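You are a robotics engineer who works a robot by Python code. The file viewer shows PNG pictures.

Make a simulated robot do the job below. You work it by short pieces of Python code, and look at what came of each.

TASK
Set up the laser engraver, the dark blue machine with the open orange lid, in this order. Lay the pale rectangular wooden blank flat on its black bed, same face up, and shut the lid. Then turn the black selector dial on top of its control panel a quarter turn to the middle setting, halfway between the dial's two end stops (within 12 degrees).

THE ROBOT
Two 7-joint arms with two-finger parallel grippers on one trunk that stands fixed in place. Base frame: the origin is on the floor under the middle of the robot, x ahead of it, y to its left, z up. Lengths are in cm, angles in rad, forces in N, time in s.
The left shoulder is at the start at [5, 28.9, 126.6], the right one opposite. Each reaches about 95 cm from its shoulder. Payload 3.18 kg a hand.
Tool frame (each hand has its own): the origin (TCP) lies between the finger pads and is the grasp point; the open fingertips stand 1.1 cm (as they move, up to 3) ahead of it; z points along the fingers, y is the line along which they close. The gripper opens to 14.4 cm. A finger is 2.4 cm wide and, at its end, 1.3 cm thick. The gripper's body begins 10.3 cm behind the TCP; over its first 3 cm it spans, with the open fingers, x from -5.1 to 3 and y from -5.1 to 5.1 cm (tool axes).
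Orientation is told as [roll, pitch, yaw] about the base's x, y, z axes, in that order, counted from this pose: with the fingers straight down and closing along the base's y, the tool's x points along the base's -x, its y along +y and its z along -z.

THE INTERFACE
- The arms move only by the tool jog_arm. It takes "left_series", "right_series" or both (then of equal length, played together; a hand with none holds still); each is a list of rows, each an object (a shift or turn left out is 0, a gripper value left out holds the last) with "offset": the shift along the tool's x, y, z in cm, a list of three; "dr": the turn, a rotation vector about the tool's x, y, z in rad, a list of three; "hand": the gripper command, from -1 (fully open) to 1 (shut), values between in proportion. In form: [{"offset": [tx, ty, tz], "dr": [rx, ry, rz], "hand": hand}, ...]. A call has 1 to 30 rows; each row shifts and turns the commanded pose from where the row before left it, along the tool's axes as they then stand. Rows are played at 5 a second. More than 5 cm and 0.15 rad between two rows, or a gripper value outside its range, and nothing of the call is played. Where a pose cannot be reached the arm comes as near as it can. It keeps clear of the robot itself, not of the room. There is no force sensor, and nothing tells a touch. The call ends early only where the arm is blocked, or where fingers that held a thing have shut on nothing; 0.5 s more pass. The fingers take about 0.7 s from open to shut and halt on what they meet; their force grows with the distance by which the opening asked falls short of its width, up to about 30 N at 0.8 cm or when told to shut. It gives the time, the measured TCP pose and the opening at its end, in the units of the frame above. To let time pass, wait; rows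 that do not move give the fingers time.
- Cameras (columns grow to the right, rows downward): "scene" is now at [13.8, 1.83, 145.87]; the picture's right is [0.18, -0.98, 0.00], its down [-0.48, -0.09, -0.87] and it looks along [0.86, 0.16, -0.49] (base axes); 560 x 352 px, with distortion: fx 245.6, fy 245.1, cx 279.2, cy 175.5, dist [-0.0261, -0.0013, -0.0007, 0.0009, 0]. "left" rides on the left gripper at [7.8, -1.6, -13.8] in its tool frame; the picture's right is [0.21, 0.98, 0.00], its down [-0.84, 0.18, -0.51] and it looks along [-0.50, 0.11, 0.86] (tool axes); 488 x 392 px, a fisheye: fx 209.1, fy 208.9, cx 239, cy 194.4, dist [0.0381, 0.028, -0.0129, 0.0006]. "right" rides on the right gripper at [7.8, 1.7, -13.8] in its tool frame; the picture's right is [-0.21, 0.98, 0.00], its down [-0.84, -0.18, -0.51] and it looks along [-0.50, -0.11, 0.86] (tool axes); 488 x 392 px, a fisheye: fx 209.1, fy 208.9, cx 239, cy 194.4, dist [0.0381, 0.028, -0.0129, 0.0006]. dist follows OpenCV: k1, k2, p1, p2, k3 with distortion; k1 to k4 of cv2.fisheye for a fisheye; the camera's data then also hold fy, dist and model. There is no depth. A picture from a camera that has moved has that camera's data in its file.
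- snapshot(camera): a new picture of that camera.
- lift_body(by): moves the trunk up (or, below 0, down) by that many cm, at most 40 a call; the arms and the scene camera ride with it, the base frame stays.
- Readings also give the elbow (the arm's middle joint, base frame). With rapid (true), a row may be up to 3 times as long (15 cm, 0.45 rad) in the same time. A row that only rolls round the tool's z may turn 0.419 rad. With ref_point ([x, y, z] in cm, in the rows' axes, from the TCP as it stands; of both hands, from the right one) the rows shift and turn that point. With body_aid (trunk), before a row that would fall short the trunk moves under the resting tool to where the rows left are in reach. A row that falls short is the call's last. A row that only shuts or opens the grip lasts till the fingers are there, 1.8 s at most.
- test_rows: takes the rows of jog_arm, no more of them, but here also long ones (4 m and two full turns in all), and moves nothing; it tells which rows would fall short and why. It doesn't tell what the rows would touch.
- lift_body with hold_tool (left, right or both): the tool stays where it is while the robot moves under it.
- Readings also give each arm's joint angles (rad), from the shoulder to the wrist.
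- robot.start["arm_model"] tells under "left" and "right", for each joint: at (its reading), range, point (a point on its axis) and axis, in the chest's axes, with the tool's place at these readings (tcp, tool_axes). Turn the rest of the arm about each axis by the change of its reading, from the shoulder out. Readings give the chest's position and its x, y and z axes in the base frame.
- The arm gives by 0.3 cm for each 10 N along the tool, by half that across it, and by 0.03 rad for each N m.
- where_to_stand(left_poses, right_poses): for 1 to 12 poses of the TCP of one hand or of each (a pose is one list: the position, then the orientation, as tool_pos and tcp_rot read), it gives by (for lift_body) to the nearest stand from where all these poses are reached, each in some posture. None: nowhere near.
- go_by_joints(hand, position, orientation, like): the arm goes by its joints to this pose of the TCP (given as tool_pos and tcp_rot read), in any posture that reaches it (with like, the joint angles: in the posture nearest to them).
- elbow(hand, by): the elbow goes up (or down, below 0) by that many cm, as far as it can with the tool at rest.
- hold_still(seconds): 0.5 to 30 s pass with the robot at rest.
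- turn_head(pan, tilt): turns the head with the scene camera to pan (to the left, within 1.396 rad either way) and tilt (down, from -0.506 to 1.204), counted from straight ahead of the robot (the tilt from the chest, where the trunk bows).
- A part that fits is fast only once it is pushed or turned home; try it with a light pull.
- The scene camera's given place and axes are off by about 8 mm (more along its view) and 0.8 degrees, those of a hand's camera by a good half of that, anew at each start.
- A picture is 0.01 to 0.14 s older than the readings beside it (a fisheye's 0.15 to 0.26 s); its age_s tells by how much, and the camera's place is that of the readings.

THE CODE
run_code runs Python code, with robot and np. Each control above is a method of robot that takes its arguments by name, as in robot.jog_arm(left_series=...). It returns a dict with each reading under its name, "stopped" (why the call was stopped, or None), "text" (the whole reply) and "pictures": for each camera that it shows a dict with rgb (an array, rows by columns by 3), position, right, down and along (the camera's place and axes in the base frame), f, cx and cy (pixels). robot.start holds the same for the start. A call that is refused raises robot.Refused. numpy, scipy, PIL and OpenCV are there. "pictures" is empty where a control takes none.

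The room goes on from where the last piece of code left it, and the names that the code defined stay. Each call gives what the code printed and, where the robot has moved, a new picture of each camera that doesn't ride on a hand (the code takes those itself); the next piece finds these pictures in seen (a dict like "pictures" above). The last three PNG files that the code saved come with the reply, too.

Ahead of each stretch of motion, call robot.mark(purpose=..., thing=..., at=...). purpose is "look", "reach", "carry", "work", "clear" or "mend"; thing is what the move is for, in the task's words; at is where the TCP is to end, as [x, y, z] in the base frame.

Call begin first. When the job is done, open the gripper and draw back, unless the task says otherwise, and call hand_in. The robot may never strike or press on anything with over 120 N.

Request:
begin()

```text
The code runs in /workdir/runs/start0.
clock: 0.0
left_tool_pos: [43.75, 18.95, 138.51]
left_tcp_rot: [0.001, -0.001, 0.0]
left_width: 14.39
left_joint angles: [2.438, 0.548, -1.728, 1.548, -1.742, 2.407, -2.995]
left_elbow: [26.5, 45.19, 151.16]
right_tool_pos: [33.96, -28.8, 131.13]
right_tcp_rot: [0.0, 0.0, 0.0]
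right_width: 14.33
right_joint angles: [-0.223, 2.29, 0.888, 2.063, -1.363, 2.021, -2.871]
right_elbow: [12.61, -54.9, 151.32]
trunk travel left (down, up): [-34.5, 2.4]
chest position: [3.01, -0.04, 126.62]
chest axes: [[1.0, 0.0, 0.0005], [0.0, 1.0, 0.0], [-0.0005, 0.0, 1.0]]
head pan, tilt: [0.185, 0.51]
at 0 s; pictures: scene
```

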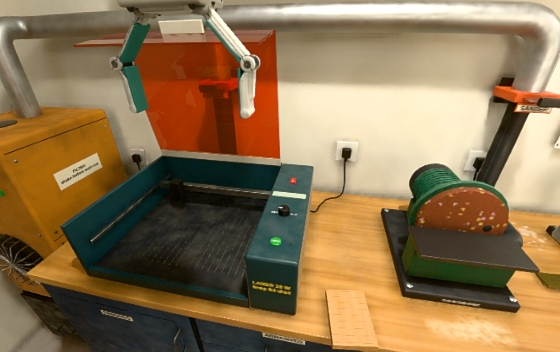

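```python
import cv2, json
from PIL import Image
print({k:v for k,v in robot.start.items() if k not in('pictures','text')})
def save(p,name,s=2):
    im=Image.fromarray(p['rgb']); im=im.resize((im.width*s,im.height*s),Image.LANCZOS); im.save(name)
P={}
for c in ['scene','left','right']:
    r=robot.snapshot(camera=c); p=r['pictures'][c]; P[c]=p
    print(c,{k:v for k,v in p.items() if k!='rgb'})
    save(p,c+'.png',3 if c=='scene' else 2)
```

```text
{'stopped': None, 'clock': 0.0, 'left_tool_pos': [43.75, 18.95, 138.51], 'left_tcp_rot': [0.001, -0.001, 0.0], 'left_width': 14.39, 'left_joint angles': [2.438, 0.548, -1.728, 1.548, -1.742, 2.407, -2.995], 'left_elbow': [26.5, 45.19, 151.16], 'right_tool_pos': [33.96, -28.8, 131.13], 'right_tcp_rot': [0.0, 0.0, 0.0], 'right_width': 14.33, 'right_joint angles': [-0.223, 2.29, 0.888, 2.063, -1.363, 2.021, -2.871], 'right_elbow': [12.61, -54.9, 151.32], 'trunk travel left (down, up)': [-34.5, 2.4], 'chest position': [3.01, -0.04, 126.62], 'chest axes': [[1.0, 0.0, 0.0005], [0.0, 1.0, 0.0], [-0.0005, 0.0, 1.0]], 'head pan, tilt': [0.185, 0.51], 'arm_model': {'left': {'at': [2.43805, 0.54803, -1.72788, 1.54741, -1.74166, 2.40663, -2.99533], 'range': [[-1.15192, 2.96706], [-0.40143, 2.56563], [-2.56563, 2.56563], [0.03491, 2.51327], [-2.86234, 2.86234], [-2.86234, 2.86234], [-3.00197, 3.00197]], 'point': [[2.0, 21.56, 0.0], [2.0, 28.86, 0.0], [8.03, 34.55, 7.11], [23.52, 45.19, 24.6], [30.21, 37.95, 29.91], [40.84, 18.97, 36.91], [40.83, 18.96, 31.41]], 'axis': [[0.0, -1.0, 0.0], [-0.7625, 0.0, 0.647], [-0.5522, -0.521, -0.6508], [0.7004, 0.1335, -0.7012], [-0.4651, 0.8306, -0.3064], [0.1263, 0.8571, 0.4994], [0.0009, 0.0008, 1.0]], 'slides': [False, False, False, False, False, False, False], 'tcp': [40.81, 18.95, 11.81], 'tool_axes':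 [[-1.0, -0.0005, 0.0009], [-0.0005, 1.0, -0.0008], [-0.0009, -0.0008, -1.0]]}, 'right': {'at': [-0.22358, 2.28935, 0.88872, 2.0628, -1.36293, 2.02022, -2.87176], 'range': [[-1.15192, 2.96706], [-0.40143, 2.56563], [-2.56563, 2.56563], [0.03491, 2.51327], [-2.86234, 2.86234], [-2.86234, 2.86234], [-3.00197, 3.00197]], 'point': [[2.0, -21.56, 0.0], [2.0, -28.86, 0.0], [3.6, -37.08, 7.01], [9.64, -54.66, 24.71], [17.46, -47.32, 27.93], [30.87, -28.9, 29.66], [30.87, -28.9, 24.16]], 'axis': [[0.0, -1.0, 0.0], [-0.9751, 0.0, 0.2218], [0.146, -0.7528, 0.6419], [-0.6516, 0.415, 0.635], [0.5871, 0.806, 0.0757], [-0.2298, 0.8349, -0.5001], [0.0, 0.0001, -1.0]], 'slides': [False, False, False, False, False, False, False], 'tcp': [30.87, -28.9, 4.56], 'tool_axes': [[-1.0, 0.0012, 0.0], [0.0012, 1.0, 0.0001], [0.0, 0.0001, -1.0]]}}}
scene {'position': array([ 13.8 ,   1.83, 145.87]), 'right': array([ 0.1834, -0.983 ,  0.    ]), 'down': array([-0.4798, -0.0895, -0.8728]), 'along': array([ 0.858 ,  0.16  , -0.4881]), 'f': 245.6, 'cx': 279.2, 'cy': 175.5, 'fy': 245.1, 'dist': array([-0.0261, -0.0013, -0.0007,  0.0009,  0.    ]), 'model': 'radial', 'age_s': 0.05}
left {'position': array([ 35.75,  17.27, 152.29]), 'right': array([-0.2096,  0.9778, -0.0011]), 'down': array([0.8425, 0.1812, 0.5073]), 'along': array([ 0.4962,  0.1053, -0.8617]), 'f': 209.1, 'cx': 239.0, 'cy': 194.4, 'fy': 208.9, 'dist': array([ 0.0381,  0.028 , -0.0129,  0.0006]), 'model': 'fisheye', 'age_s': 0.159}
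right {'position': array([ 26.14, -27.22, 144.93]), 'right': array([2.104e-01, 9.776e-01, 5.000e-04]), 'down': array([ 0.8425, -0.1816,  0.5072]), 'along': array([ 0.496 , -0.1063, -0.8619]), 'f': 209.1, 'cx': 239.0, 'cy': 194.4, 'fy': 208.9, 'dist': array([ 0.0381,  0.028 , -0.0129,  0.0006]), 'model': 'fisheye', 'age_s': 0.192}
at 0 s; pictures: scene.png, left.png, right.png
```

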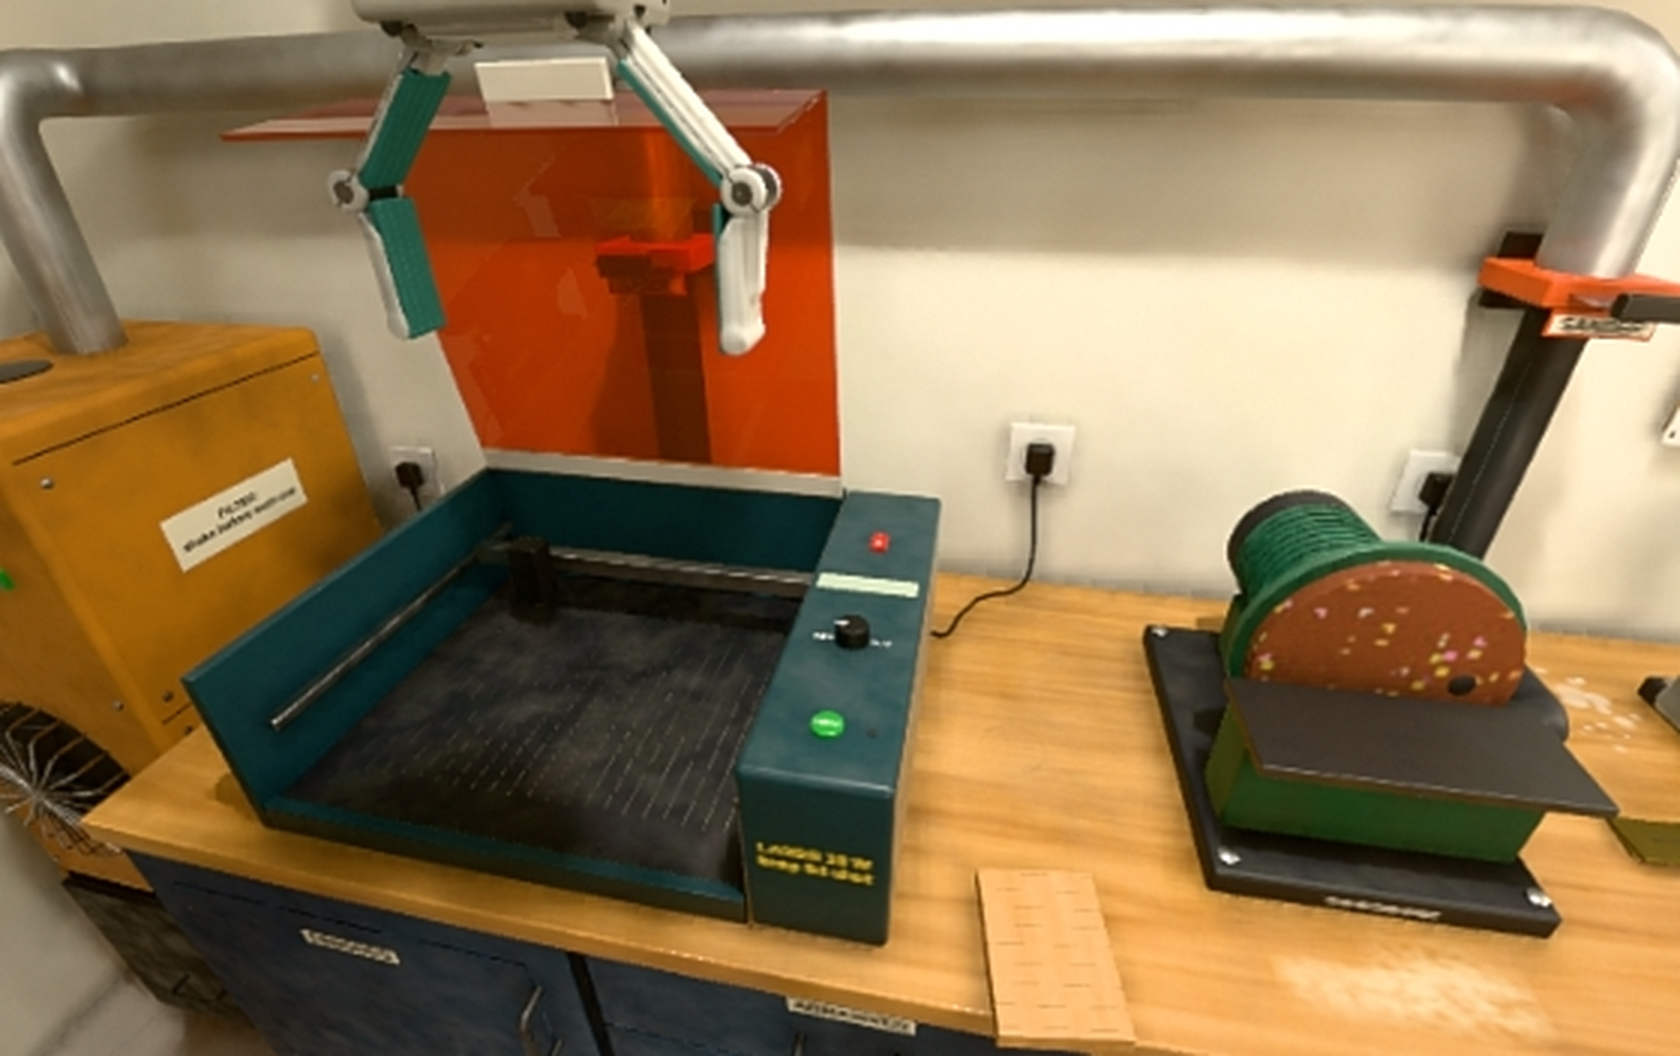

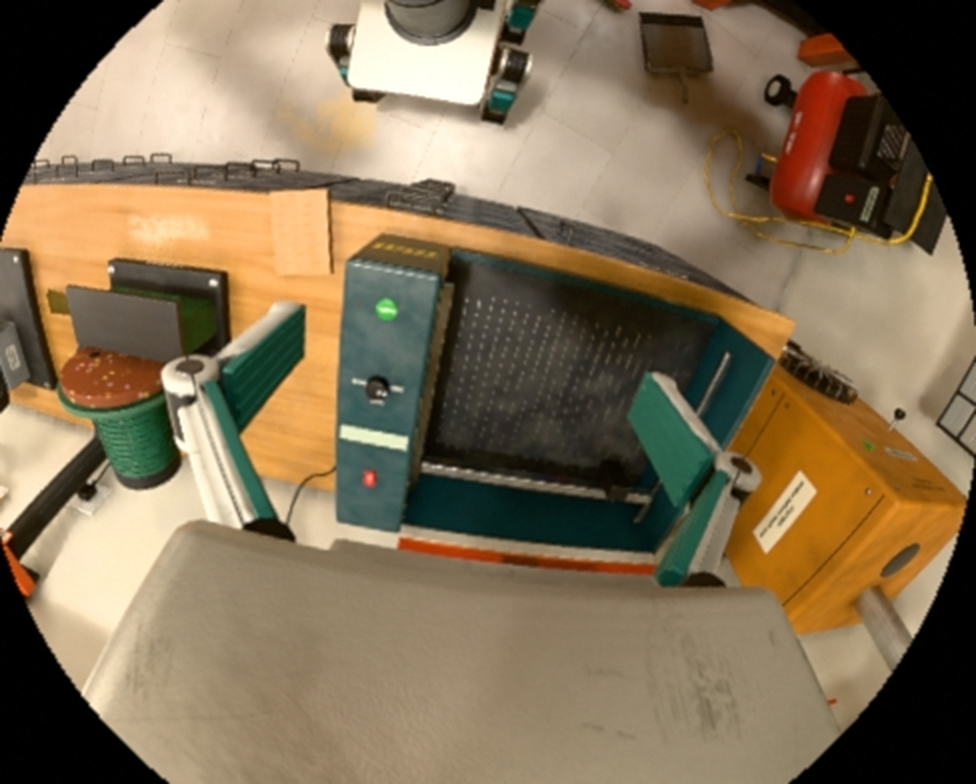

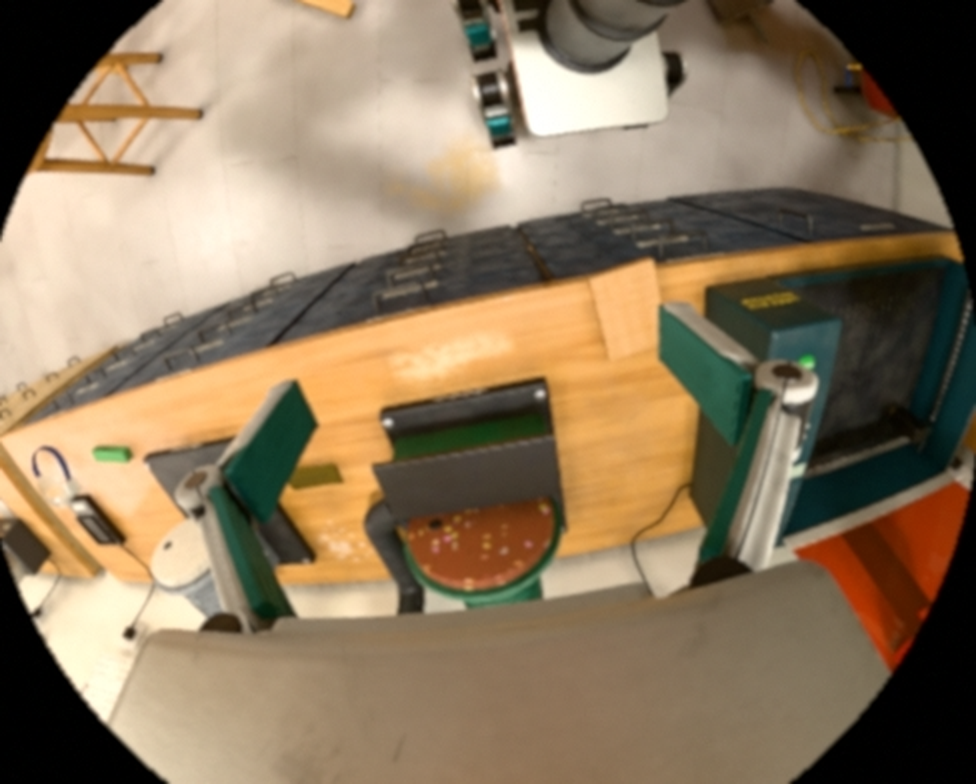

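```python
def ray(p,u,v):
    K=np.array([[p['f'],0,p['cx']],[0,p.get('fy',p['f']),p['cy']],[0,0,1.]])
    pt=np.array([[[u,v]]],float)
    if p['model']=='fisheye':
        xd=(u-p['cx'])/p['f']; yd=(v-p['cy'])/p['fy']; td=np.hypot(xd,yd); k=p['dist']; t=td
        for _ in range(30):
            g=t*(1+k[0]*t**2+k[1]*t**4+k[2]*t**6+k[3]*t**8)-td
            t-=g/(1+3*k[0]*t**2+5*k[1]*t**4+7*k[2]*t**6+9*k[3]*t**8)
        d=np.array([np.sin(t)*xd/max(td,1e-9),np.sin(t)*yd/max(td,1e-9),np.cos(t)])
    else:
        n=cv2.undistortPoints(pt,K,np.array(p['dist']))[0,0]; d=np.array([n[0],n[1],1])
    w=d[0]*np.array(p['right'])+d[1]*np.array(p['down'])+d[2]*np.array(p['along'])
    return np.array(p['position'],float),w/np.linalg.norm(w)
def proj(p,X):
    X=np.atleast_2d(np.array(X,float))-np.array(p['position'])
    c=np.stack([X@np.array(p['right']),X@np.array(p['down']),X@np.array(p['along'])],1)
    if p['model']=='fisheye':
        r=np.hypot(c[:,0],c[:,1]); t=np.arctan2(r,c[:,2]); k=p['dist']
        td=t*(1+k[0]*t**2+k[1]*t**4+k[2]*t**6+k[3]*t**8)
        return np.stack([p['f']*td*c[:,0]/r+p['cx'],p['fy']*td*c[:,1]/r+p['cy']],1)
    K=np.array([[p['f'],0,p['cx']],[0,p['fy'],p['cy']],[0,0,1.]])
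    return cv2.projectPoints(c,np.zeros(3),np.zeros(3),K,np.array(p['dist']))[0][:,0]
def tri(obs):
    A=np.zeros((3,3));b=np.zeros(3);R=[]
    for p,u,v in obs:
        o,d=ray(p,u,v);M=np.eye(3)-np.outer(d,d);A+=M;b+=M@o;R.append((o,M))
    X=np.linalg.solve(A,b)
    return X,[round(float(np.linalg.norm(M@(X-o))),2) for o,M in R]
def onz(p,u,v,z):
    o,d=ray(p,u,v);return o+d*(z-o[2])/d[2]
def crop(p,u0,v0,u1,v1,s,name,pts=None,gamma=1):
    a=p['rgb'][v0:v1,u0:u1]
    if gamma!=1: a=(255*(a/255.)**gamma).astype(np.uint8)
    im=cv2.resize(a,None,fx=s,fy=s,interpolation=cv2.INTER_CUBIC).copy()
    st=10 if (u1-u0)<170 else 20
    for u in range((u0//st+1)*st,u1,st):
        x=int((u-u0+.5)*s);cv2.line(im,(x,0),(x,8),(255,0,255),1);cv2.putText(im,str(u),(x-12,20),0,.38,(255,0,255),1)
    for v in range((v0//st+1)*st,v1,st):
        y=int((v-v0+.5)*s);cv2.line(im,(0,y),(8,y),(255,0,255),1);cv2.putText(im,str(v),(10,y+4),0,.38,(255,0,255),1)
    if pts is not None:
        for u,v in pts: cv2.drawMarker(im,(int((u-u0+.5)*s),int((v-v0+.5)*s)),(0,255,255),cv2.MARKER_CROSS,12,1)
    Image.fromarray(im).save(name)
np.set_printoptions(precision=2,suppress=True)
crop(P['scene'],230,230,390,352,7,'a.png')
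crop(P['left'],120,80,250,180,8,'b.png')
crop(P['right'],280,110,430,210,7,'c.png')
```

```text
at 0 s; pictures: a.png, b.png, c.png
```

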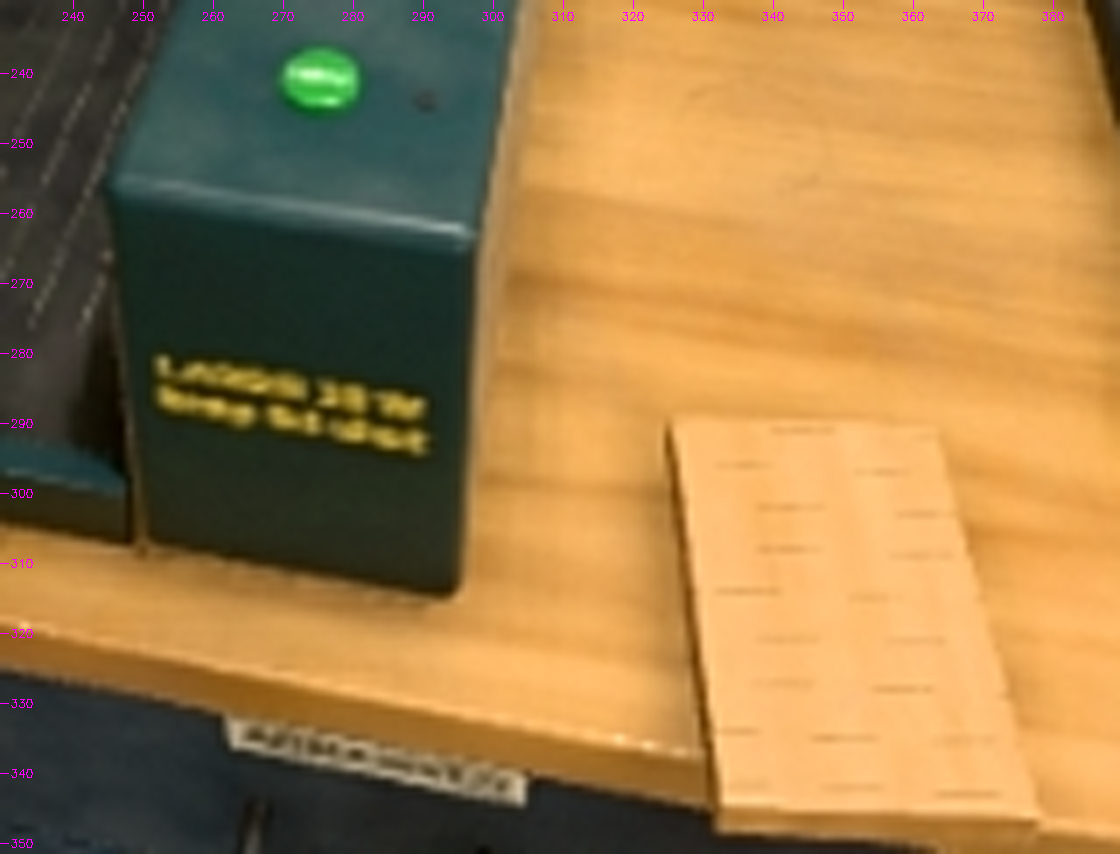

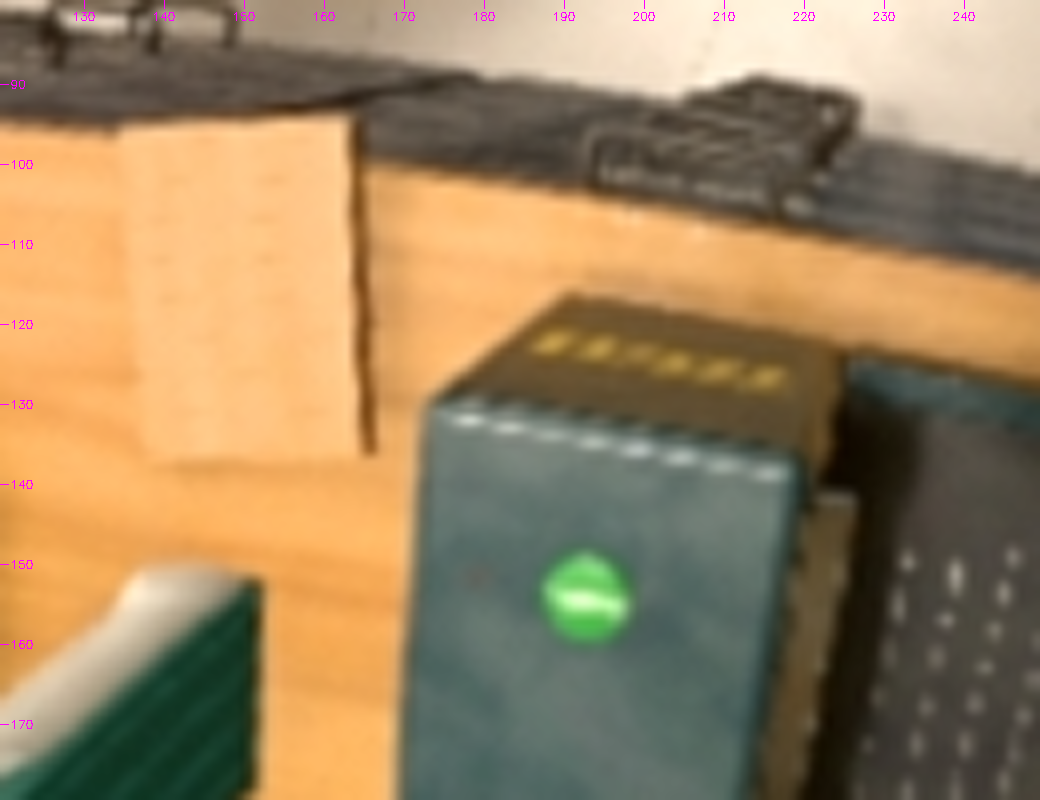

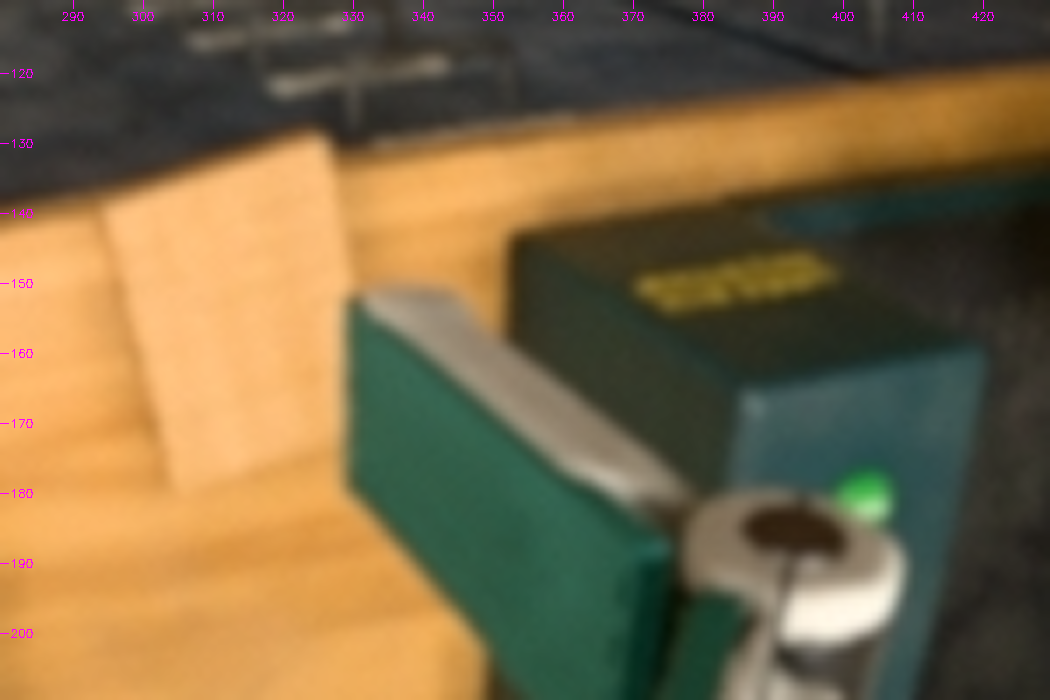

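```python
S,L,R=P['scene'],P['left'],P['right']
pts={
'blank near-left':[(S,332.5,344.5),(L,163,93.8),(R,326,128.3)],
'blank near-right':[(S,378,346),(L,134.5,95.6),(R,294,139)],
'blank far-right':[(S,363.3,290.4),(L,138,137),(R,304.5,180)],
'blank far-left':[(S,325.5,289.5),(L,164.5,136.3)],
'panel bottom right':[(S,295.5,315),(L,190,116),(R,352,143)],
'panel top right':[(S,297.7,263.5),(L,173,130),(R,385.5,165)],
'panel top left':[(S,245,255.5),(L,219.5,137),(R,420.5,159)],
'green':[(S,275.4,240.6),(L,192.6,154.3),(R,403.3,181)],
'panel bottom left':[(S,250,307.5),(L,224.5,123)],
}
for k,o in pts.items(): print(k,*tri(o))
crop(S,240,150,330,260,9,'a.png',gamma=.7)
crop(L,155,165,235,275,9,'b.png',gamma=.7)
crop(S,60,0,300,180,5,'c.png')
```

```text
blank near-left [43.15 -4.84 87.58] [0.57, 0.17, 0.42]
blank near-right [ 44.84 -14.7   87.14] [0.51, 0.21, 0.33]
blank far-right [ 58.57 -12.75  87.32] [0.33, 0.2, 0.2]
blank far-left [56.08 -2.56 89.17] [0.08, 0.08]
panel bottom right [49.19  4.22 86.31] [0.37, 0.23, 0.24]
panel top right [ 49.26   4.3  104.52] [0.48, 0.1, 0.46]
panel top left [ 48.92  15.55 105.04] [0.49, 0.14, 0.38]
green [ 54.06   9.99 105.63] [0.37, 0.14, 0.33]
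panel bottom left [48.89 15.62 87.35] [0.21, 0.21]
at 0 s; pictures: a.png, b.png, c.png
```

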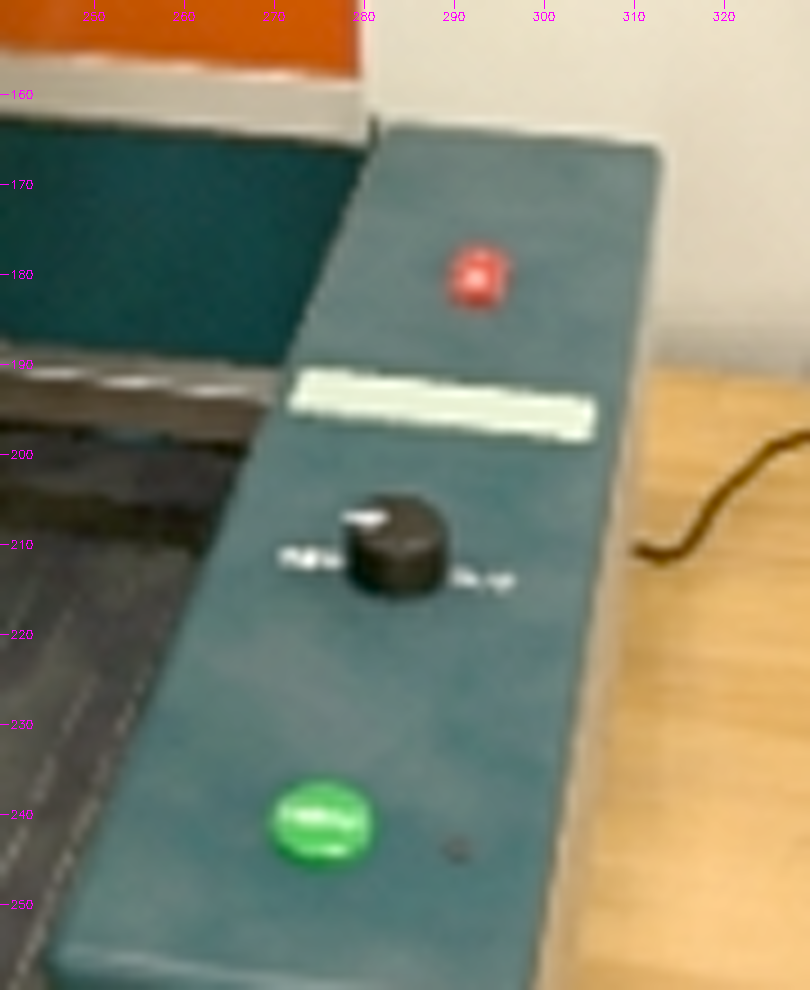

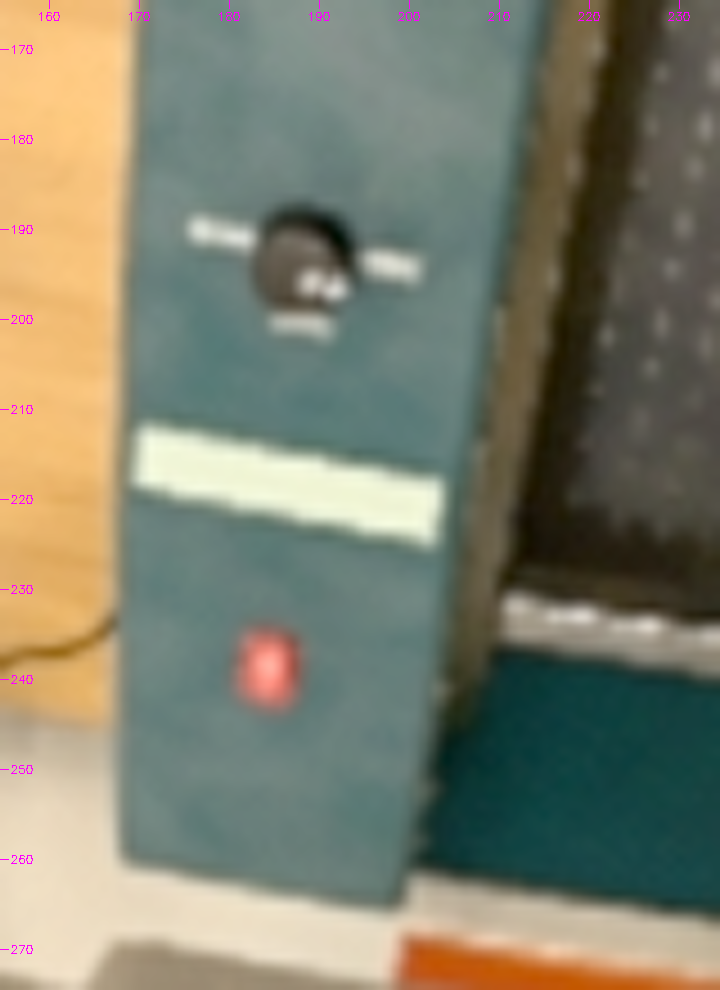

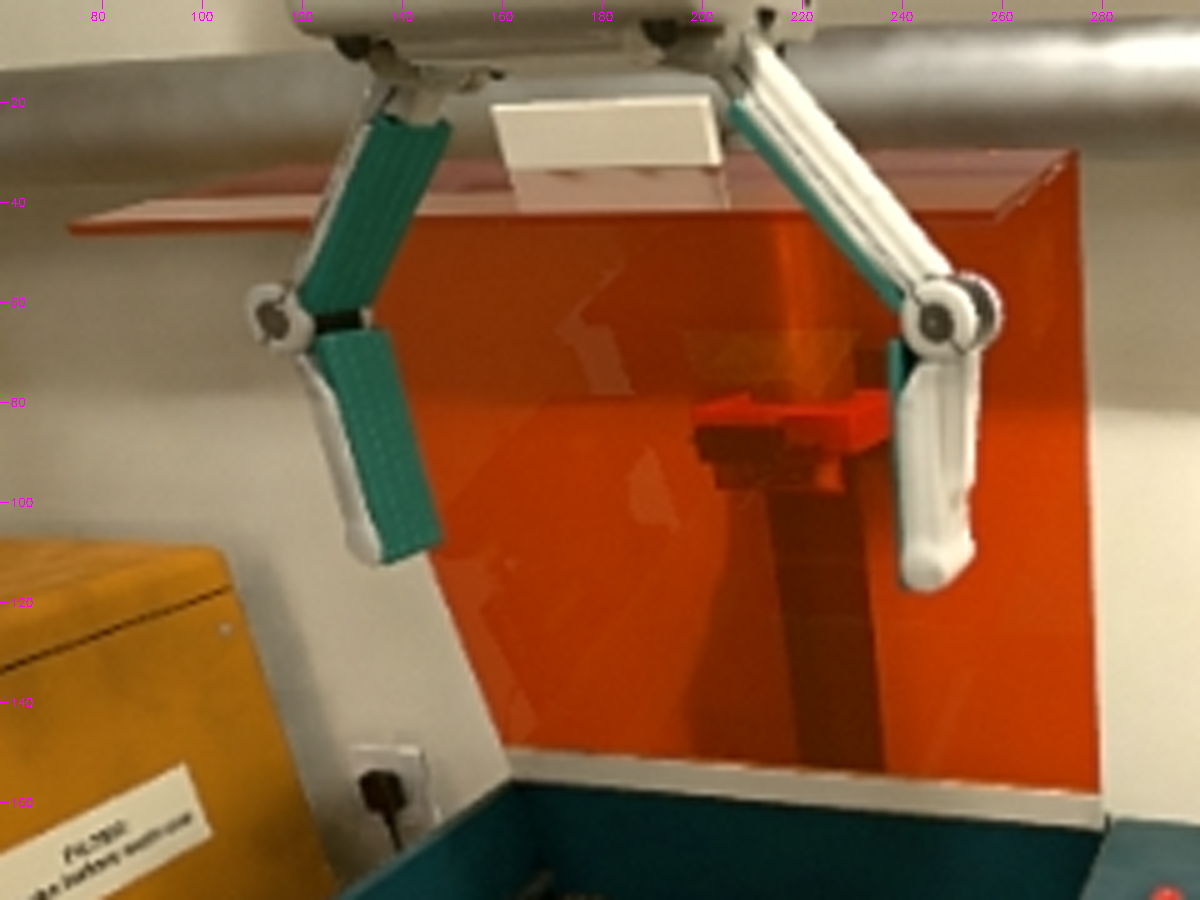

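```python
pts={
'dial top':[(S,283.7,208.3),(L,187.5,195)],
'red':[(S,292.7,180),(L,184.3,238.7)],
'panel far right':[(S,313,165.7),(L,168,260.3)],
'panel far left':[(S,282,163.2),(L,199,265.5)],
'lid low right':[(S,279.6,158),(L,199.3,268.3)],
'disp near left':[(S,271.6,194.8),(L,203.8,217.8)],
'disp near right':[(S,305.4,198.5),(L,170,211.7)],
}
for k,o in pts.items(): print(k,*tri(o), onz(*o[0],104.8),onz(*o[1],104.8))
crop(S,10,130,290,330,4,'a.png',gamma=.6)
crop(L,200,100,420,310,5,'b.png',gamma=.6)
crop(R,340,100,488,350,4,'c.png',gamma=.6)
```

```text
dial top [ 64.45  10.05 107.47] [0.05, 0.05] [ 67.91  10.66 104.8 ] [ 66.19   9.57 104.8 ]
red [ 80.7    9.97 106.6 ] [0.02, 0.02] [ 83.8   10.33 104.8 ] [ 82.46   9.7  104.8 ]
panel far right [ 93.74   4.44 105.62] [0.14, 0.14] [ 95.58   4.39 104.8 ] [ 94.6    4.34 104.8 ]
panel far left [ 92.35  15.49 106.37] [0.04, 0.04] [ 95.53  16.   104.8 ] [ 94.23  15.46 104.8 ]
lid low right [ 89.62  15.84 109.69] [0.02, 0.02] [ 99.89  17.73 104.8 ] [ 95.77  15.7  104.8 ]
disp near left [ 71.71  14.9  106.25] [0.04, 0.04] [ 73.87  15.36 104.8 ] [ 72.81  14.86 104.8 ]
disp near right [ 72.07   5.14 105.93] [0.05, 0.05] [ 73.78   5.19 104.8 ] [ 72.91   4.89 104.8 ]
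at 0 s; pictures: a.png, b.png, c.png
```

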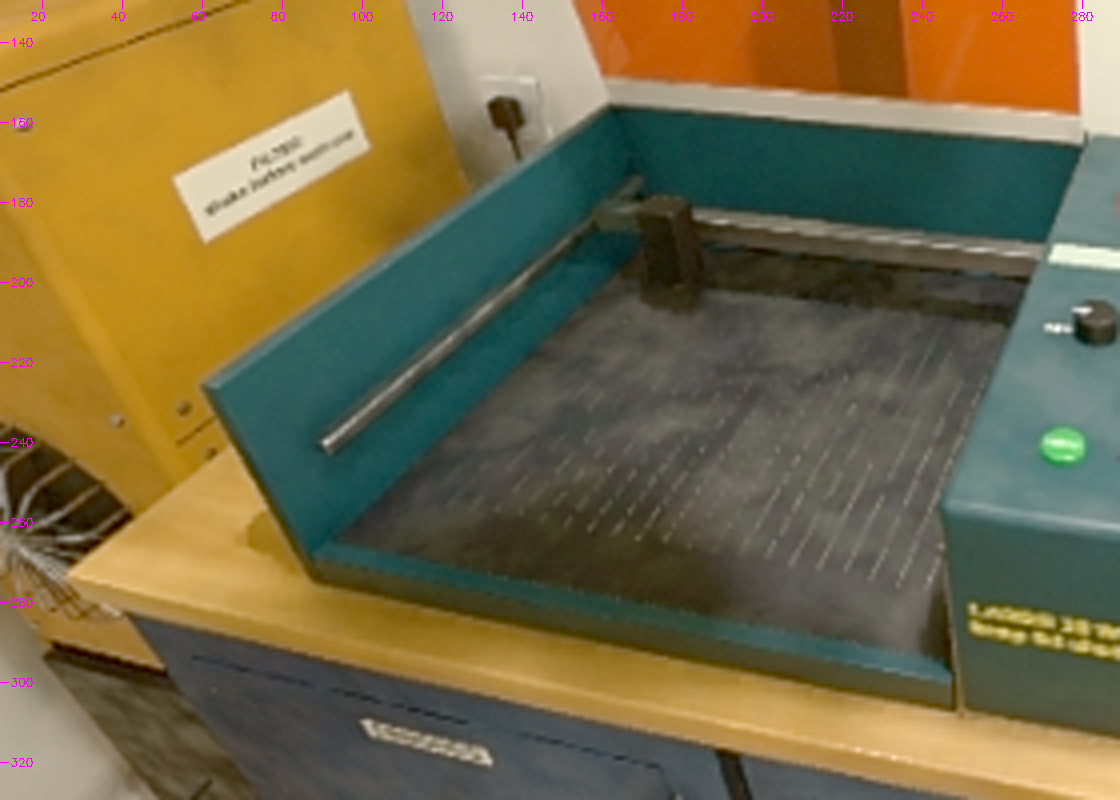

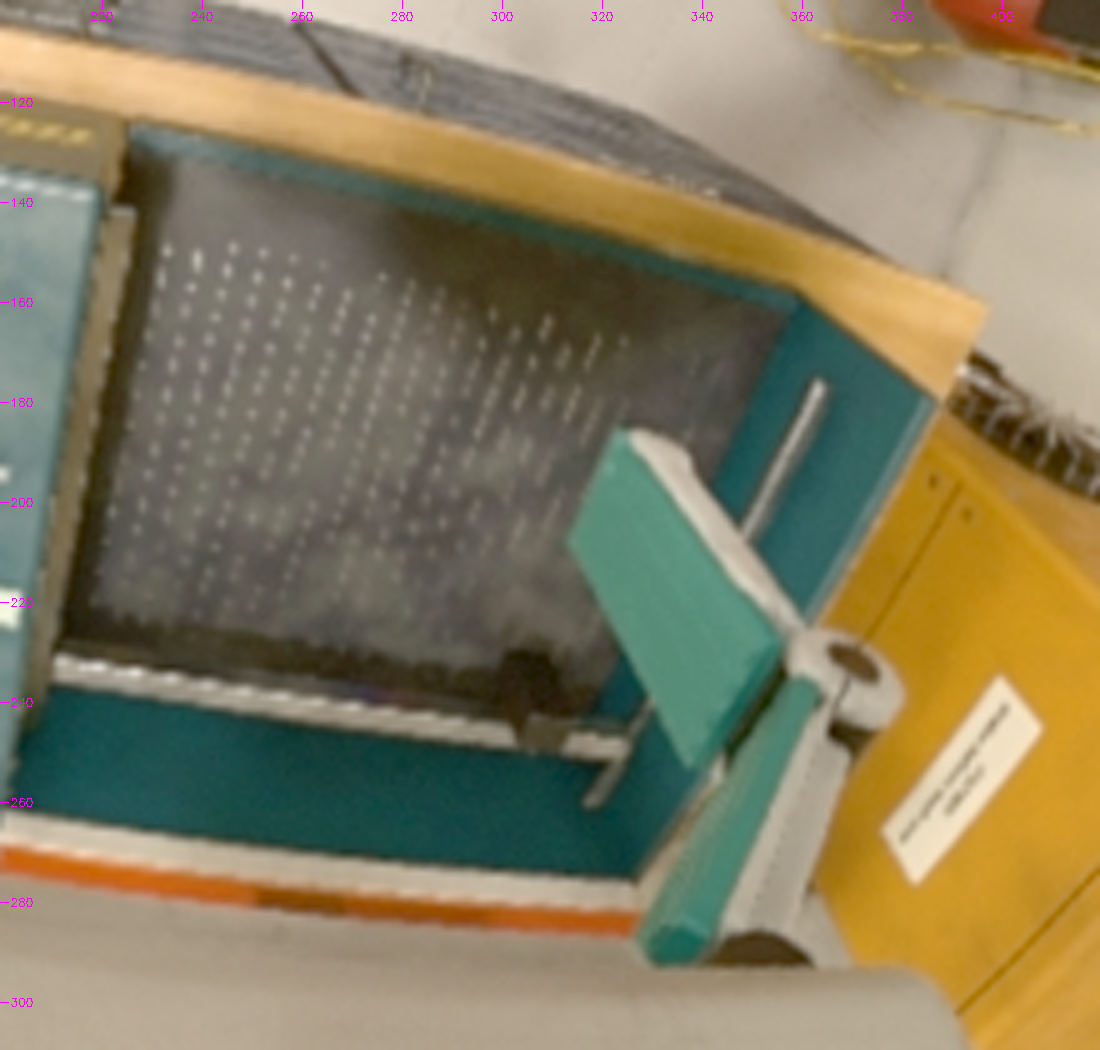

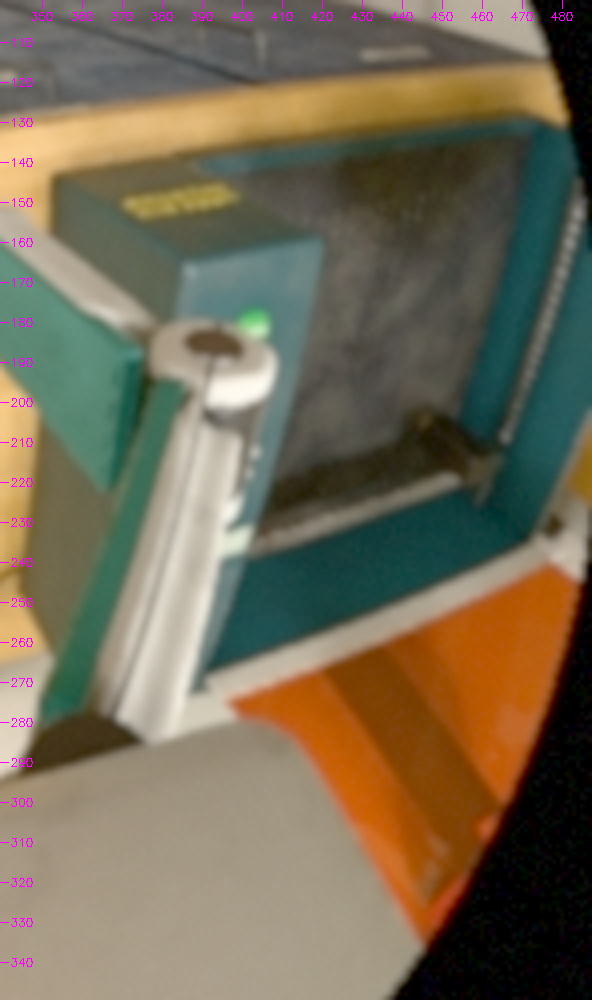

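```python
from scipy.optimize import least_squares
from scipy.spatial.transform import Rotation as Rot
def adj(p,d):
    q=dict(p);M=np.stack([p['right'],p['down'],p['along']],1)
    q['position']=np.array(p['position'])+M@d[:3]
    M2=M@Rot.from_rotvec(d[3:]).as_matrix()
    q['right'],q['down'],q['along']=M2.T
    return q
names=['x0','yr','yaw','zt','zp','wp','dp','W','zb','zw','bx','by','byaw','bl','bw','bz','gx','gz','dx','dz','rx','rz','lx','lz','lw','dpx','dpw','tx','ty','inx']
x0=np.array([49,4.2,0,86.4,105,11.3,44,60,89,105,50.7,-8.7,.16,14,10,87.4,5,.6,16,2,32,.8,44,3,44,23,5,44,68,43])
def model(x):
    g=dict(zip(names,x));G=type('G',(),g)
    c,s=np.cos(G.yaw),np.sin(G.yaw)
    M=lambda a,b,z:np.array([G.x0+c*a-s*b,G.yr+s*a+c*b,z])
    c2,s2=np.cos(G.byaw),np.sin(G.byaw)
    B=lambda a,b:np.array([G.bx+c2*a*G.bl/2-s2*b*G.bw/2,G.by+s2*a*G.bl/2+c2*b*G.bw/2,G.bz])
    return [
 (B(-1,1),[(0,332.5,344.5),(1,163,93.8),(2,326,128.3)]),
 (B(-1,-1),[(0,378,346),(1,134.5,95.6),(2,294,139)]),
 (B(1,-1),[(0,363.3,290.4),(1,138,137),(2,304.5,180)]),
 (B(1,1),[(0,325.5,289.5),(1,164.5,136.3)]),
 (M(0,0,G.zt),[(0,295.5,315),(1,190,116),(2,352,143)]),
 (M(0,0,G.zp),[(0,297.7,263.5),(1,173,130),(2,385.5,165)]),
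 (M(0,G.wp,G.zp),[(0,245,255.5),(1,219.5,137),(2,420.5,159)]),
 (M(0,G.wp,G.zt),[(0,250,307.5),(1,224.5,123)]),
 (M(G.gx,G.wp/2,G.zp+G.gz),[(0,275.4,240.6),(1,192.6,154.3),(2,403.3,181)]),
 (M(G.dx,G.wp/2,G.zp+G.dz),[(0,283.7,208.3),(1,187.5,195)]),
 (M(G.rx,G.wp/2,G.zp+G.rz),[(0,292.7,180),(1,184.3,238.7)]),
 (M(G.dp,0,G.zp),[(0,313,165.7),(1,168,260.3)]),
 (M(G.dp,G.wp,G.zp),[(0,282,163.2),(1,199,265.5),(2,391,272)]),
 (M(G.lx,G.wp+.2,G.zp+G.lz),[(0,279.6,158),(1,199.3,268.3),(2,397,275.5)]),
 (M(G.lx,G.wp+G.lw,G.zp+G.lz),[(0,160,149),(2,476,240)]),
 (M(G.dpx,G.wp/2+G.dpw,G.zp),[(0,271.6,194.8),(1,203.8,217.8)]),
 (M(G.dpx,G.wp/2-G.dpw,G.zp),[(0,305.4,198.5),(1,170,211.7)]),
 (M(0,G.W,G.zw),[(0,60.3,225.5),(1,387,180)]),
 (M(0,G.W,G.zt),[(0,87.5,274.5)]),
 (M(G.inx,G.W-1.2,G.zw),[(0,162.5,156),(1,326.5,275),(2,473,235)]),
 (M(0,G.wp+.2,G.zb),[(0,247.5,299),(1,225.5,124.5)]),
 (M(0,G.W-1.2,G.zb),[(0,87.5,269),(1,359.5,159)]),
 (np.array([G.tx,G.ty,G.zt]),[(0,27,273.5),(1,397.5,160.5)]),
 ]
sig=np.array([[.6,.6,1,.012,.012,.012],[.35,.35,.5,.007,.007,.007],[.35,.35,.5,.007,.007,.007]])
def res(v):
    d=v[len(x0):].reshape(3,6);C=[adj(p,k) for p,k in zip((S,L,R),d)];r=[]
    for X,ob in model(v[:len(x0)]):
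        for i,u,w in ob: r+=list((proj(C[i],X)[0]-[u,w])/.7)
    return np.r_[r,(d/sig).ravel()]
f=least_squares(res,np.r_[x0,np.zeros(18)],loss='soft_l1',x_scale='jac')
sd=np.sqrt(np.diag(np.linalg.inv(f.jac.T@f.jac)))
for n,a,b in zip(names,f.x,sd): print(n,round(a,3),round(b,2),end='; ')
D=f.x[len(x0):].reshape(3,6);print('\n',D[:,:3],np.degrees(D[:,3:]));print(f.fun)
CAL={'scene':D[0],'left':D[1],'right':D[2]}
S2=adj(S,D[0]);G=dict(zip(names,f.x))
def ony(p,u,v,y):
    o,d=ray(p,u,v);return o+d*(y-o[1])/d[1]
yR=G['yr']+G['wp']+.2; yL=G['yr']+G['W']
print('lid right top',ony(S2,275,29.5,yR),'flap right',ony(S2,258.7,42.5,yR),'flap left',ony(S2,73,45,yL),'low',ony(S2,279.6,158,yR), ony(S2,160,149,yL))
```

```text
x0 48.947 0.49; yr 4.032 0.37; yaw 0.002 0.01; zt 86.387 1.01; zp 104.803 0.73; wp 11.47 0.2; dp 45.446 0.73; W 60.531 0.95; zb 89.318 1.0; zw 104.977 0.8; bx 50.503 0.55; by -8.931 0.36; byaw 0.143 0.01; bl 13.746 0.25; bw 9.881 0.2; bz 87.675 1.02; gx 5.035 0.21; gz 0.698 0.27; dx 16.163 0.49; dz 1.594 0.49; rx 32.873 0.91; rz 0.656 0.65; lx 42.32 0.87; lz 3.652 0.44; lw 47.451 0.96; dpx 23.966 0.39; dpw 5.024 0.13; tx 45.198 0.64; ty 83.185 1.46; inx 42.516 0.76; 
 [[ 0.56  0.29 -0.35]
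 [ 0.11 -0.04 -0.22]
 [ 0.1   0.12  0.17]] [[-0.14 -0.18 -0.07]
 [ 0.02 -0.13 -0.03]
 [ 0.37  0.03  0.39]]
[ 0.29  0.21  0.15  0.61 -0.11  0.99  0.53  0.4  -0.36 -0.17  0.39  0.01
 -0.46  0.08 -0.34 -0.6   0.24 -0.64 -0.07 -0.4   0.68  0.53 -0.78 -0.28
 -0.61  0.48 -0.38 -0.58  0.07  0.06 -0.8  -0.96  1.07  0.76 -0.18  0.22
  0.64  0.76  0.15 -0.21  0.15 -1.24  0.83 -0.54  0.14 -0.28  0.13 -0.44
 -0.21  0.16  0.11 -0.08  0.17 -0.07 -0.35 -0.08  0.43  0.03 -0.41  0.27
 -0.49 -0.82 -0.21  0.16  0.71  0.37 -2.88  0.54  0.29 -0.09  0.03  0.11
 -1.04 -1.46  0.74 -0.74  2.5  -0.15 -0.08  0.42  0.05  0.46 -0.23  0.2
 -0.06  0.04 -0.56  0.11  0.41 -0.41  0.98  0.3  -0.8   0.43 -1.1   0.27
 -0.06  0.01  1.57  0.64 -0.57  0.1   0.21 -0.64  0.34 -0.08 -0.35 -0.15
 -0.73  0.05  0.93  0.48 -0.35 -0.21 -0.26 -0.1   0.32 -0.11 -0.44  0.06
 -0.32 -0.07  0.28  0.34  0.33  0.91  0.07  0.96]
lid right top [ 84.02  15.7  147.85] flap right [ 67.64  15.7  145.11] flap left [ 70.56  64.56 145.06] low [ 90.51  15.7  108.77] [ 92.74  64.56 107.45]
at 0 s; pictures: none, as the robot has not moved
```

```python
from scipy.spatial.transform import Slerp
R0=np.diag([-1.,1,-1])
def RM(rpy): return Rot.from_euler('xyz',rpy).as_matrix()@R0
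def RPY(Rm): return Rot.from_matrix(Rm@R0).as_euler('xyz')
def hv(w): return float(np.clip(1-2*w/14.4,-1,1))
last=robot.start
def pose(r=None):
    r=r or last
    return np.array(r['left_tool_pos']),RM(r['left_tcp_rot'])
def torows(path,start=None):
    p,Rm=start or pose();rows=[]
    for q,Rq,w in path:
        row={'offset':[float(a) for a in Rm.T@(np.array(q)-p)],'dr':[float(a) for a in Rot.from_matrix(Rm.T@Rq).as_rotvec()]}
        if w is not None: row['hand']=hv(w)
        rows.append(row);p,Rm=np.array(q),Rq
    return rows
def bez(cp,t):
    cp=[np.array(c,float) for c in cp]
    while len(cp)>1: cp=[a*(1-t)+b*t for a,b in zip(cp,cp[1:])]
    return cp[0]
def prof(n,a=3,b=3):
    v=np.array([min(1,(i+1)/(a+1),(n-i)/(b+1)) for i in range(n)]);return np.clip(np.cumsum(v)/v.sum(),0,1)
def curve(cp,Ra,Rb,n,w0=None,w1=None,a=3,b=3,rr=(0,1)):
    ts=np.linspace(0,1,400);Q=np.array([bez(cp,t) for t in ts]);s=np.r_[0,np.cumsum(np.linalg.norm(np.diff(Q,axis=0),axis=1))];s/=s[-1]
    sl=Slerp([0,1],Rot.from_matrix([Ra,Rb]))
    return [(bez(cp,np.interp(u,s,ts)),sl(np.clip((u-rr[0])/(rr[1]-rr[0]),0,1)).as_matrix(),None if w1 is None else w0+(w1-w0)*u) for u in prof(n,a,b)]
def chk(rows):
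    print(len(rows),'rows, max',round(max(np.linalg.norm(r.get('offset',[0])) for r in rows),2),round(max(np.linalg.norm(r.get('dr',[0])) for r in rows),3))
    print(robot.test_rows(left_series=rows)['text'])
def go(rows,**k):
    global last
    last=robot.jog_arm(left_series=rows,**k);print(last['text']);return last
def snap(c): return robot.snapshot(camera=c)['pictures'][c]
def onx(p,u,v,x):
    o,d=ray(p,u,v);return o+d*(x-o[0])/d[0]
print('handle',ony(S2,182.5,32.5,40),ony(S2,180.5,19.5,40))
for uv in [(114,63),(247,64),(136,112),(239.5,116),(122,66),(237.5,67.5),(134,24),(205.5,20)]: print(uv,onx(S2,*uv,42.55)-pose()[0])
for uv in [(152,152),(323,186)]: print(uv,onx(L,*uv,42.55)-pose()[0])
p,Rm=pose()
path=curve([p,[50.5,-8.9,125],[50.5,-8.9,99]],Rm,RM([0,0,.143]),16,12.4,12.4)
rows=torows(path);chk(rows)
path2=path+[([50.5,-8.9,88.7],RM([0,0,.143]),None),([50.5,-8.9,113],RM([0,0,.143]),None),([62,36,113],RM([0,0,0]),None),([66,39,91.5],RM([0,0,0]),None)]
chk(torows(path2))
for pit in [20,30,40,50]:
    print(pit,robot.where_to_stand(left_poses=[[82,40,150,0,-np.radians(90-pit),0]])['text'])
```

```text
handle [ 81.38  40.   147.39] [ 81.4   40.   150.34]
(114, 63) [-1.2   9.09  4.76]
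(247, 64) [-1.2  -8.51  4.75]
(136, 112) [-1.2   7.82 -1.45]
(239.5, 116) [-1.2  -7.14 -1.3 ]
(122, 66) [-1.2   8.02  4.41]
(237.5, 67.5) [-1.2  -7.35  4.36]
(134, 24) [-1.2   4.86  8.94]
(205.5, 20) [-1.2  -4.1   9.12]
(152, 152) [-1.2  -7.83 -2.45]
(323, 186) [-1.2   7.64 -2.36]
16 rows, max 3.99 0.011
every row is in reach
20 rows, max 46.35 0.143
left hand would fall short: row 19, 20 (row 19: joint 7 at its end (1 is at the shoulder); short by 5.4 cm and 0.017 rad; another posture of the arm reaches the last pose; with body_aid the robot looks for a place from which the rows are in reach)
20 by: 0.0
30 by: None
40 by: None
50 by: None
at 0 s; pictures: scene
```

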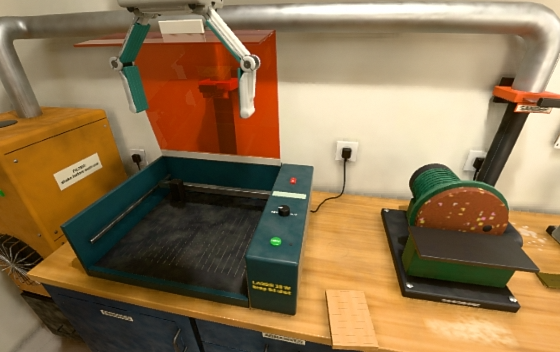

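```python
AM=robot.start['arm_model']['left']
lo,hi=np.array(AM['range']).T
def fk(q,r=None,am=AM):
    r=r or last
    Rm=np.eye(3);t=np.zeros(3);J=[]
    for i in range(7):
        a=np.array(am['axis'][i]);a=a/np.linalg.norm(a);pt=np.array(am['point'][i])
        J.append(Rm@pt+t)
        Ri=Rot.from_rotvec(a*(q[i]-am['at'][i])).as_matrix()
        t=Rm@(pt-Ri@pt)+t;Rm=Rm@Ri
    C=np.array(r['chest axes']).T;c=np.array(r['chest position'])
    return c+C@(Rm@np.array(am['tcp'])+t),C@Rm@np.array(am['tool_axes']).T,[c+C@j for j in J]
def ik(p,Rm,q0,w=.05):
    def r(q):
        a,b,_=fk(q);return np.r_[a-p,30*Rot.from_matrix(b.T@Rm).as_rotvec(),w*(q-q0)]
    s=least_squares(r,np.clip(q0,lo+1e-3,hi-1e-3),bounds=(lo,hi),max_nfev=60);return s.x,np.linalg.norm(s.fun[:6])
rng=np.random.default_rng(0)
q0=np.array(AM['at'])
for name,pp,rp in [('blank',[50.5,-8.9,88.7],[0,0,.143]),('bed',[64,38,91.5],[0,0,0]),('handle',[81,40,150],[0,-1.22,0]),('shut',[47,40,101],[0,-1.5,0]),('dial',[65,9.8,108],[0,0,.785]),('dial2',[65,9.8,108],[0,0,-.785])]:
    print(name)
    q,e=ik(np.array(pp),RM(rp),q0);print('  near',q,round(e,2),fk(q)[2][3])
    for k in range(7):
        q,e=ik(np.array(pp),RM(rp),rng.uniform(lo,hi)*.7)
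        if e<.1: print('      ',q,fk(q)[2][3])
for yaw in [0,.2,.4,.8,1.2,1.57,-.3,-.8]:
    path2=path+[([50.5,-8.9,88.7],RM([0,0,.143]),None),([50.5,-8.9,113],RM([0,0,.143]),None),([60,30,113],RM([0,0,yaw]),None),([64,38,91.5],RM([0,0,yaw]),None)]
    print(yaw,robot.test_rows(left_series=torows(path2))['text'])
```

```text
blank
  near [ 1.52 -0.11 -1.89  1.25 -1.95  1.49 -2.07] 0.0 [ 40.76  21.76 123.98]
       [ 1.51 -0.11 -1.86  1.25  2.04 -1.52  1.95] [ 40.75  21.96 123.4 ]
       [ 0.96 -0.16 -1.09  1.25  1.63 -2.31  2.14] [ 34.92  20.35 107.42]
       [ 0.67 -0.4  -0.62  1.25  1.25 -2.68  2.04] [ 27.37  12.92 102.49]
       [ 1.53 -0.12 -1.9   1.25 -1.93  1.48 -2.07] [ 40.76  21.68 124.21]
bed
  near [ 1.79  0.65 -2.28  1.28 -1.57  1.27 -3.  ] 0.63 [ 35.17  48.94 131.18]
       [ 1.13  0.7  -1.07  1.25  1.86 -2.02  1.12] [ 32.49  50.02 115.22]
       [ 1.03  0.64 -0.87  1.25 -2.85  2.16  2.79] [ 32.25  48.67 112.51]
       [ 1.8  -0.3   2.31  1.25  0.75  1.22  2.08] [ 40.05  20.34 132.53]
handle
  near [ 2.12  0.72 -1.57  1.13 -2.19  1.13 -2.94] 0.0 [ 30.1   50.56 141.88]
       [ 1.76 -0.23  0.85  1.13  2.08  1.67  2.03] [ 39.89  22.66 135.59]
       [ 1.57  0.24 -0.04  1.13  0.79 -1.79  0.5 ] [ 40.45  37.2  129.59]
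       [ 1.62  0.45 -0.44  1.13  1.07 -1.66  0.66] [ 38.13  43.57 131.17]
       [ 2.04  0.72 -1.42  1.13  1.51 -1.2   0.81] [ 31.03  50.47 140.39]
       [ 1.79  0.64 -0.92  1.13  1.31 -1.44  0.77] [ 34.58  48.46 135.26]
shut
  near [ 2.24  2.42 -2.57  2.48 -2.86  0.36 -2.7 ] 8.48 [-14.02  54.08 108.33]
       [-0.61  0.45  0.21  2.4  -0.01 -0.41  0.7 ] [-11.07  45.13  98.16]
       [ 0.6   1.48 -1.55  2.4  -0.6  -1.39  2.5 ] [  8.65  64.8  121.4 ]
       [-0.61  0.44  0.21  2.4   0.01 -0.4   0.67] [-11.1   44.82  97.99]
       [-0.22 -0.4   0.69  2.4  -2.45  1.1   1.83] [ 0.05 16.43 92.61]
dial
  near [ 1.75  0.21 -1.72  1.08 -1.97  1.9  -2.11] 0.0 [ 40.74  33.26 132.81]
       [ 1.56  0.2  -1.35  1.08  2.23 -2.2   2.43] [ 41.3   33.05 127.03]
       [ 1.61  0.21 -1.43  1.08  2.27 -2.12  2.39] [ 41.23  33.29 128.37]
       [ 1.39  0.13 -1.    1.08  2.15 -2.55  2.62] [ 41.17  30.89 121.85]
       [ 1.74  0.21 -1.68  1.08  2.37 -1.92  2.27] [ 40.83  33.34 132.25]
dial2
  near [ 2.08  0.24 -2.18  1.55 -1.57  1.24 -3.  ] 8.87 [ 37.35  35.04 142.43]
       [ 1.46  0.17 -1.14  1.08  2.18 -2.39  0.97] [ 41.31  32.01 123.91]
       [ 1.5   0.18 -1.22  1.08  2.19 -2.32  0.93] [ 41.33  32.47 125.02]
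       [ 1.59  0.21 -1.4   1.08  2.25 -2.15  0.83] [ 41.26  33.23 127.91]
       [ 1.56  0.2  -1.34  1.08 -2.47  2.21  2.44] [ 41.3   33.02 126.91]
       [ 1.95  0.14 -2.11  1.08 -1.49  1.62  2.65] [ 39.47  31.19 138.52]
0 left hand would fall short: row 20 (row 20: joint 7 at its end (1 is at the shoulder); short by 2.2 cm and 0.0 rad; another posture of the arm reaches the last pose; with body_aid the robot looks for a place from which the rows are in reach)
0.2 every row is in reach
0.4 every row is in reach
0.8 every row is in reach
1.2 every row is in reach
1.57 every row is in reach
-0.3 left hand would fall short: row 19, 20 (row 19: joint 7 at its end (1 is at the shoulder); short by 8.5 cm and 0.105 rad; another posture of the arm reaches the last pose; with body_aid the robot looks for a place from which the rows are in reach)
-0.8 left hand would fall short: row 19, 20 (row 19: joint 7 at its end (1 is at the shoulder); short by 17.4 cm and 0.419 rad; another posture of the arm reaches the last pose; with body_aid the robot looks for a place from which the rows are in reach)
at 0 s; pictures: scene
```

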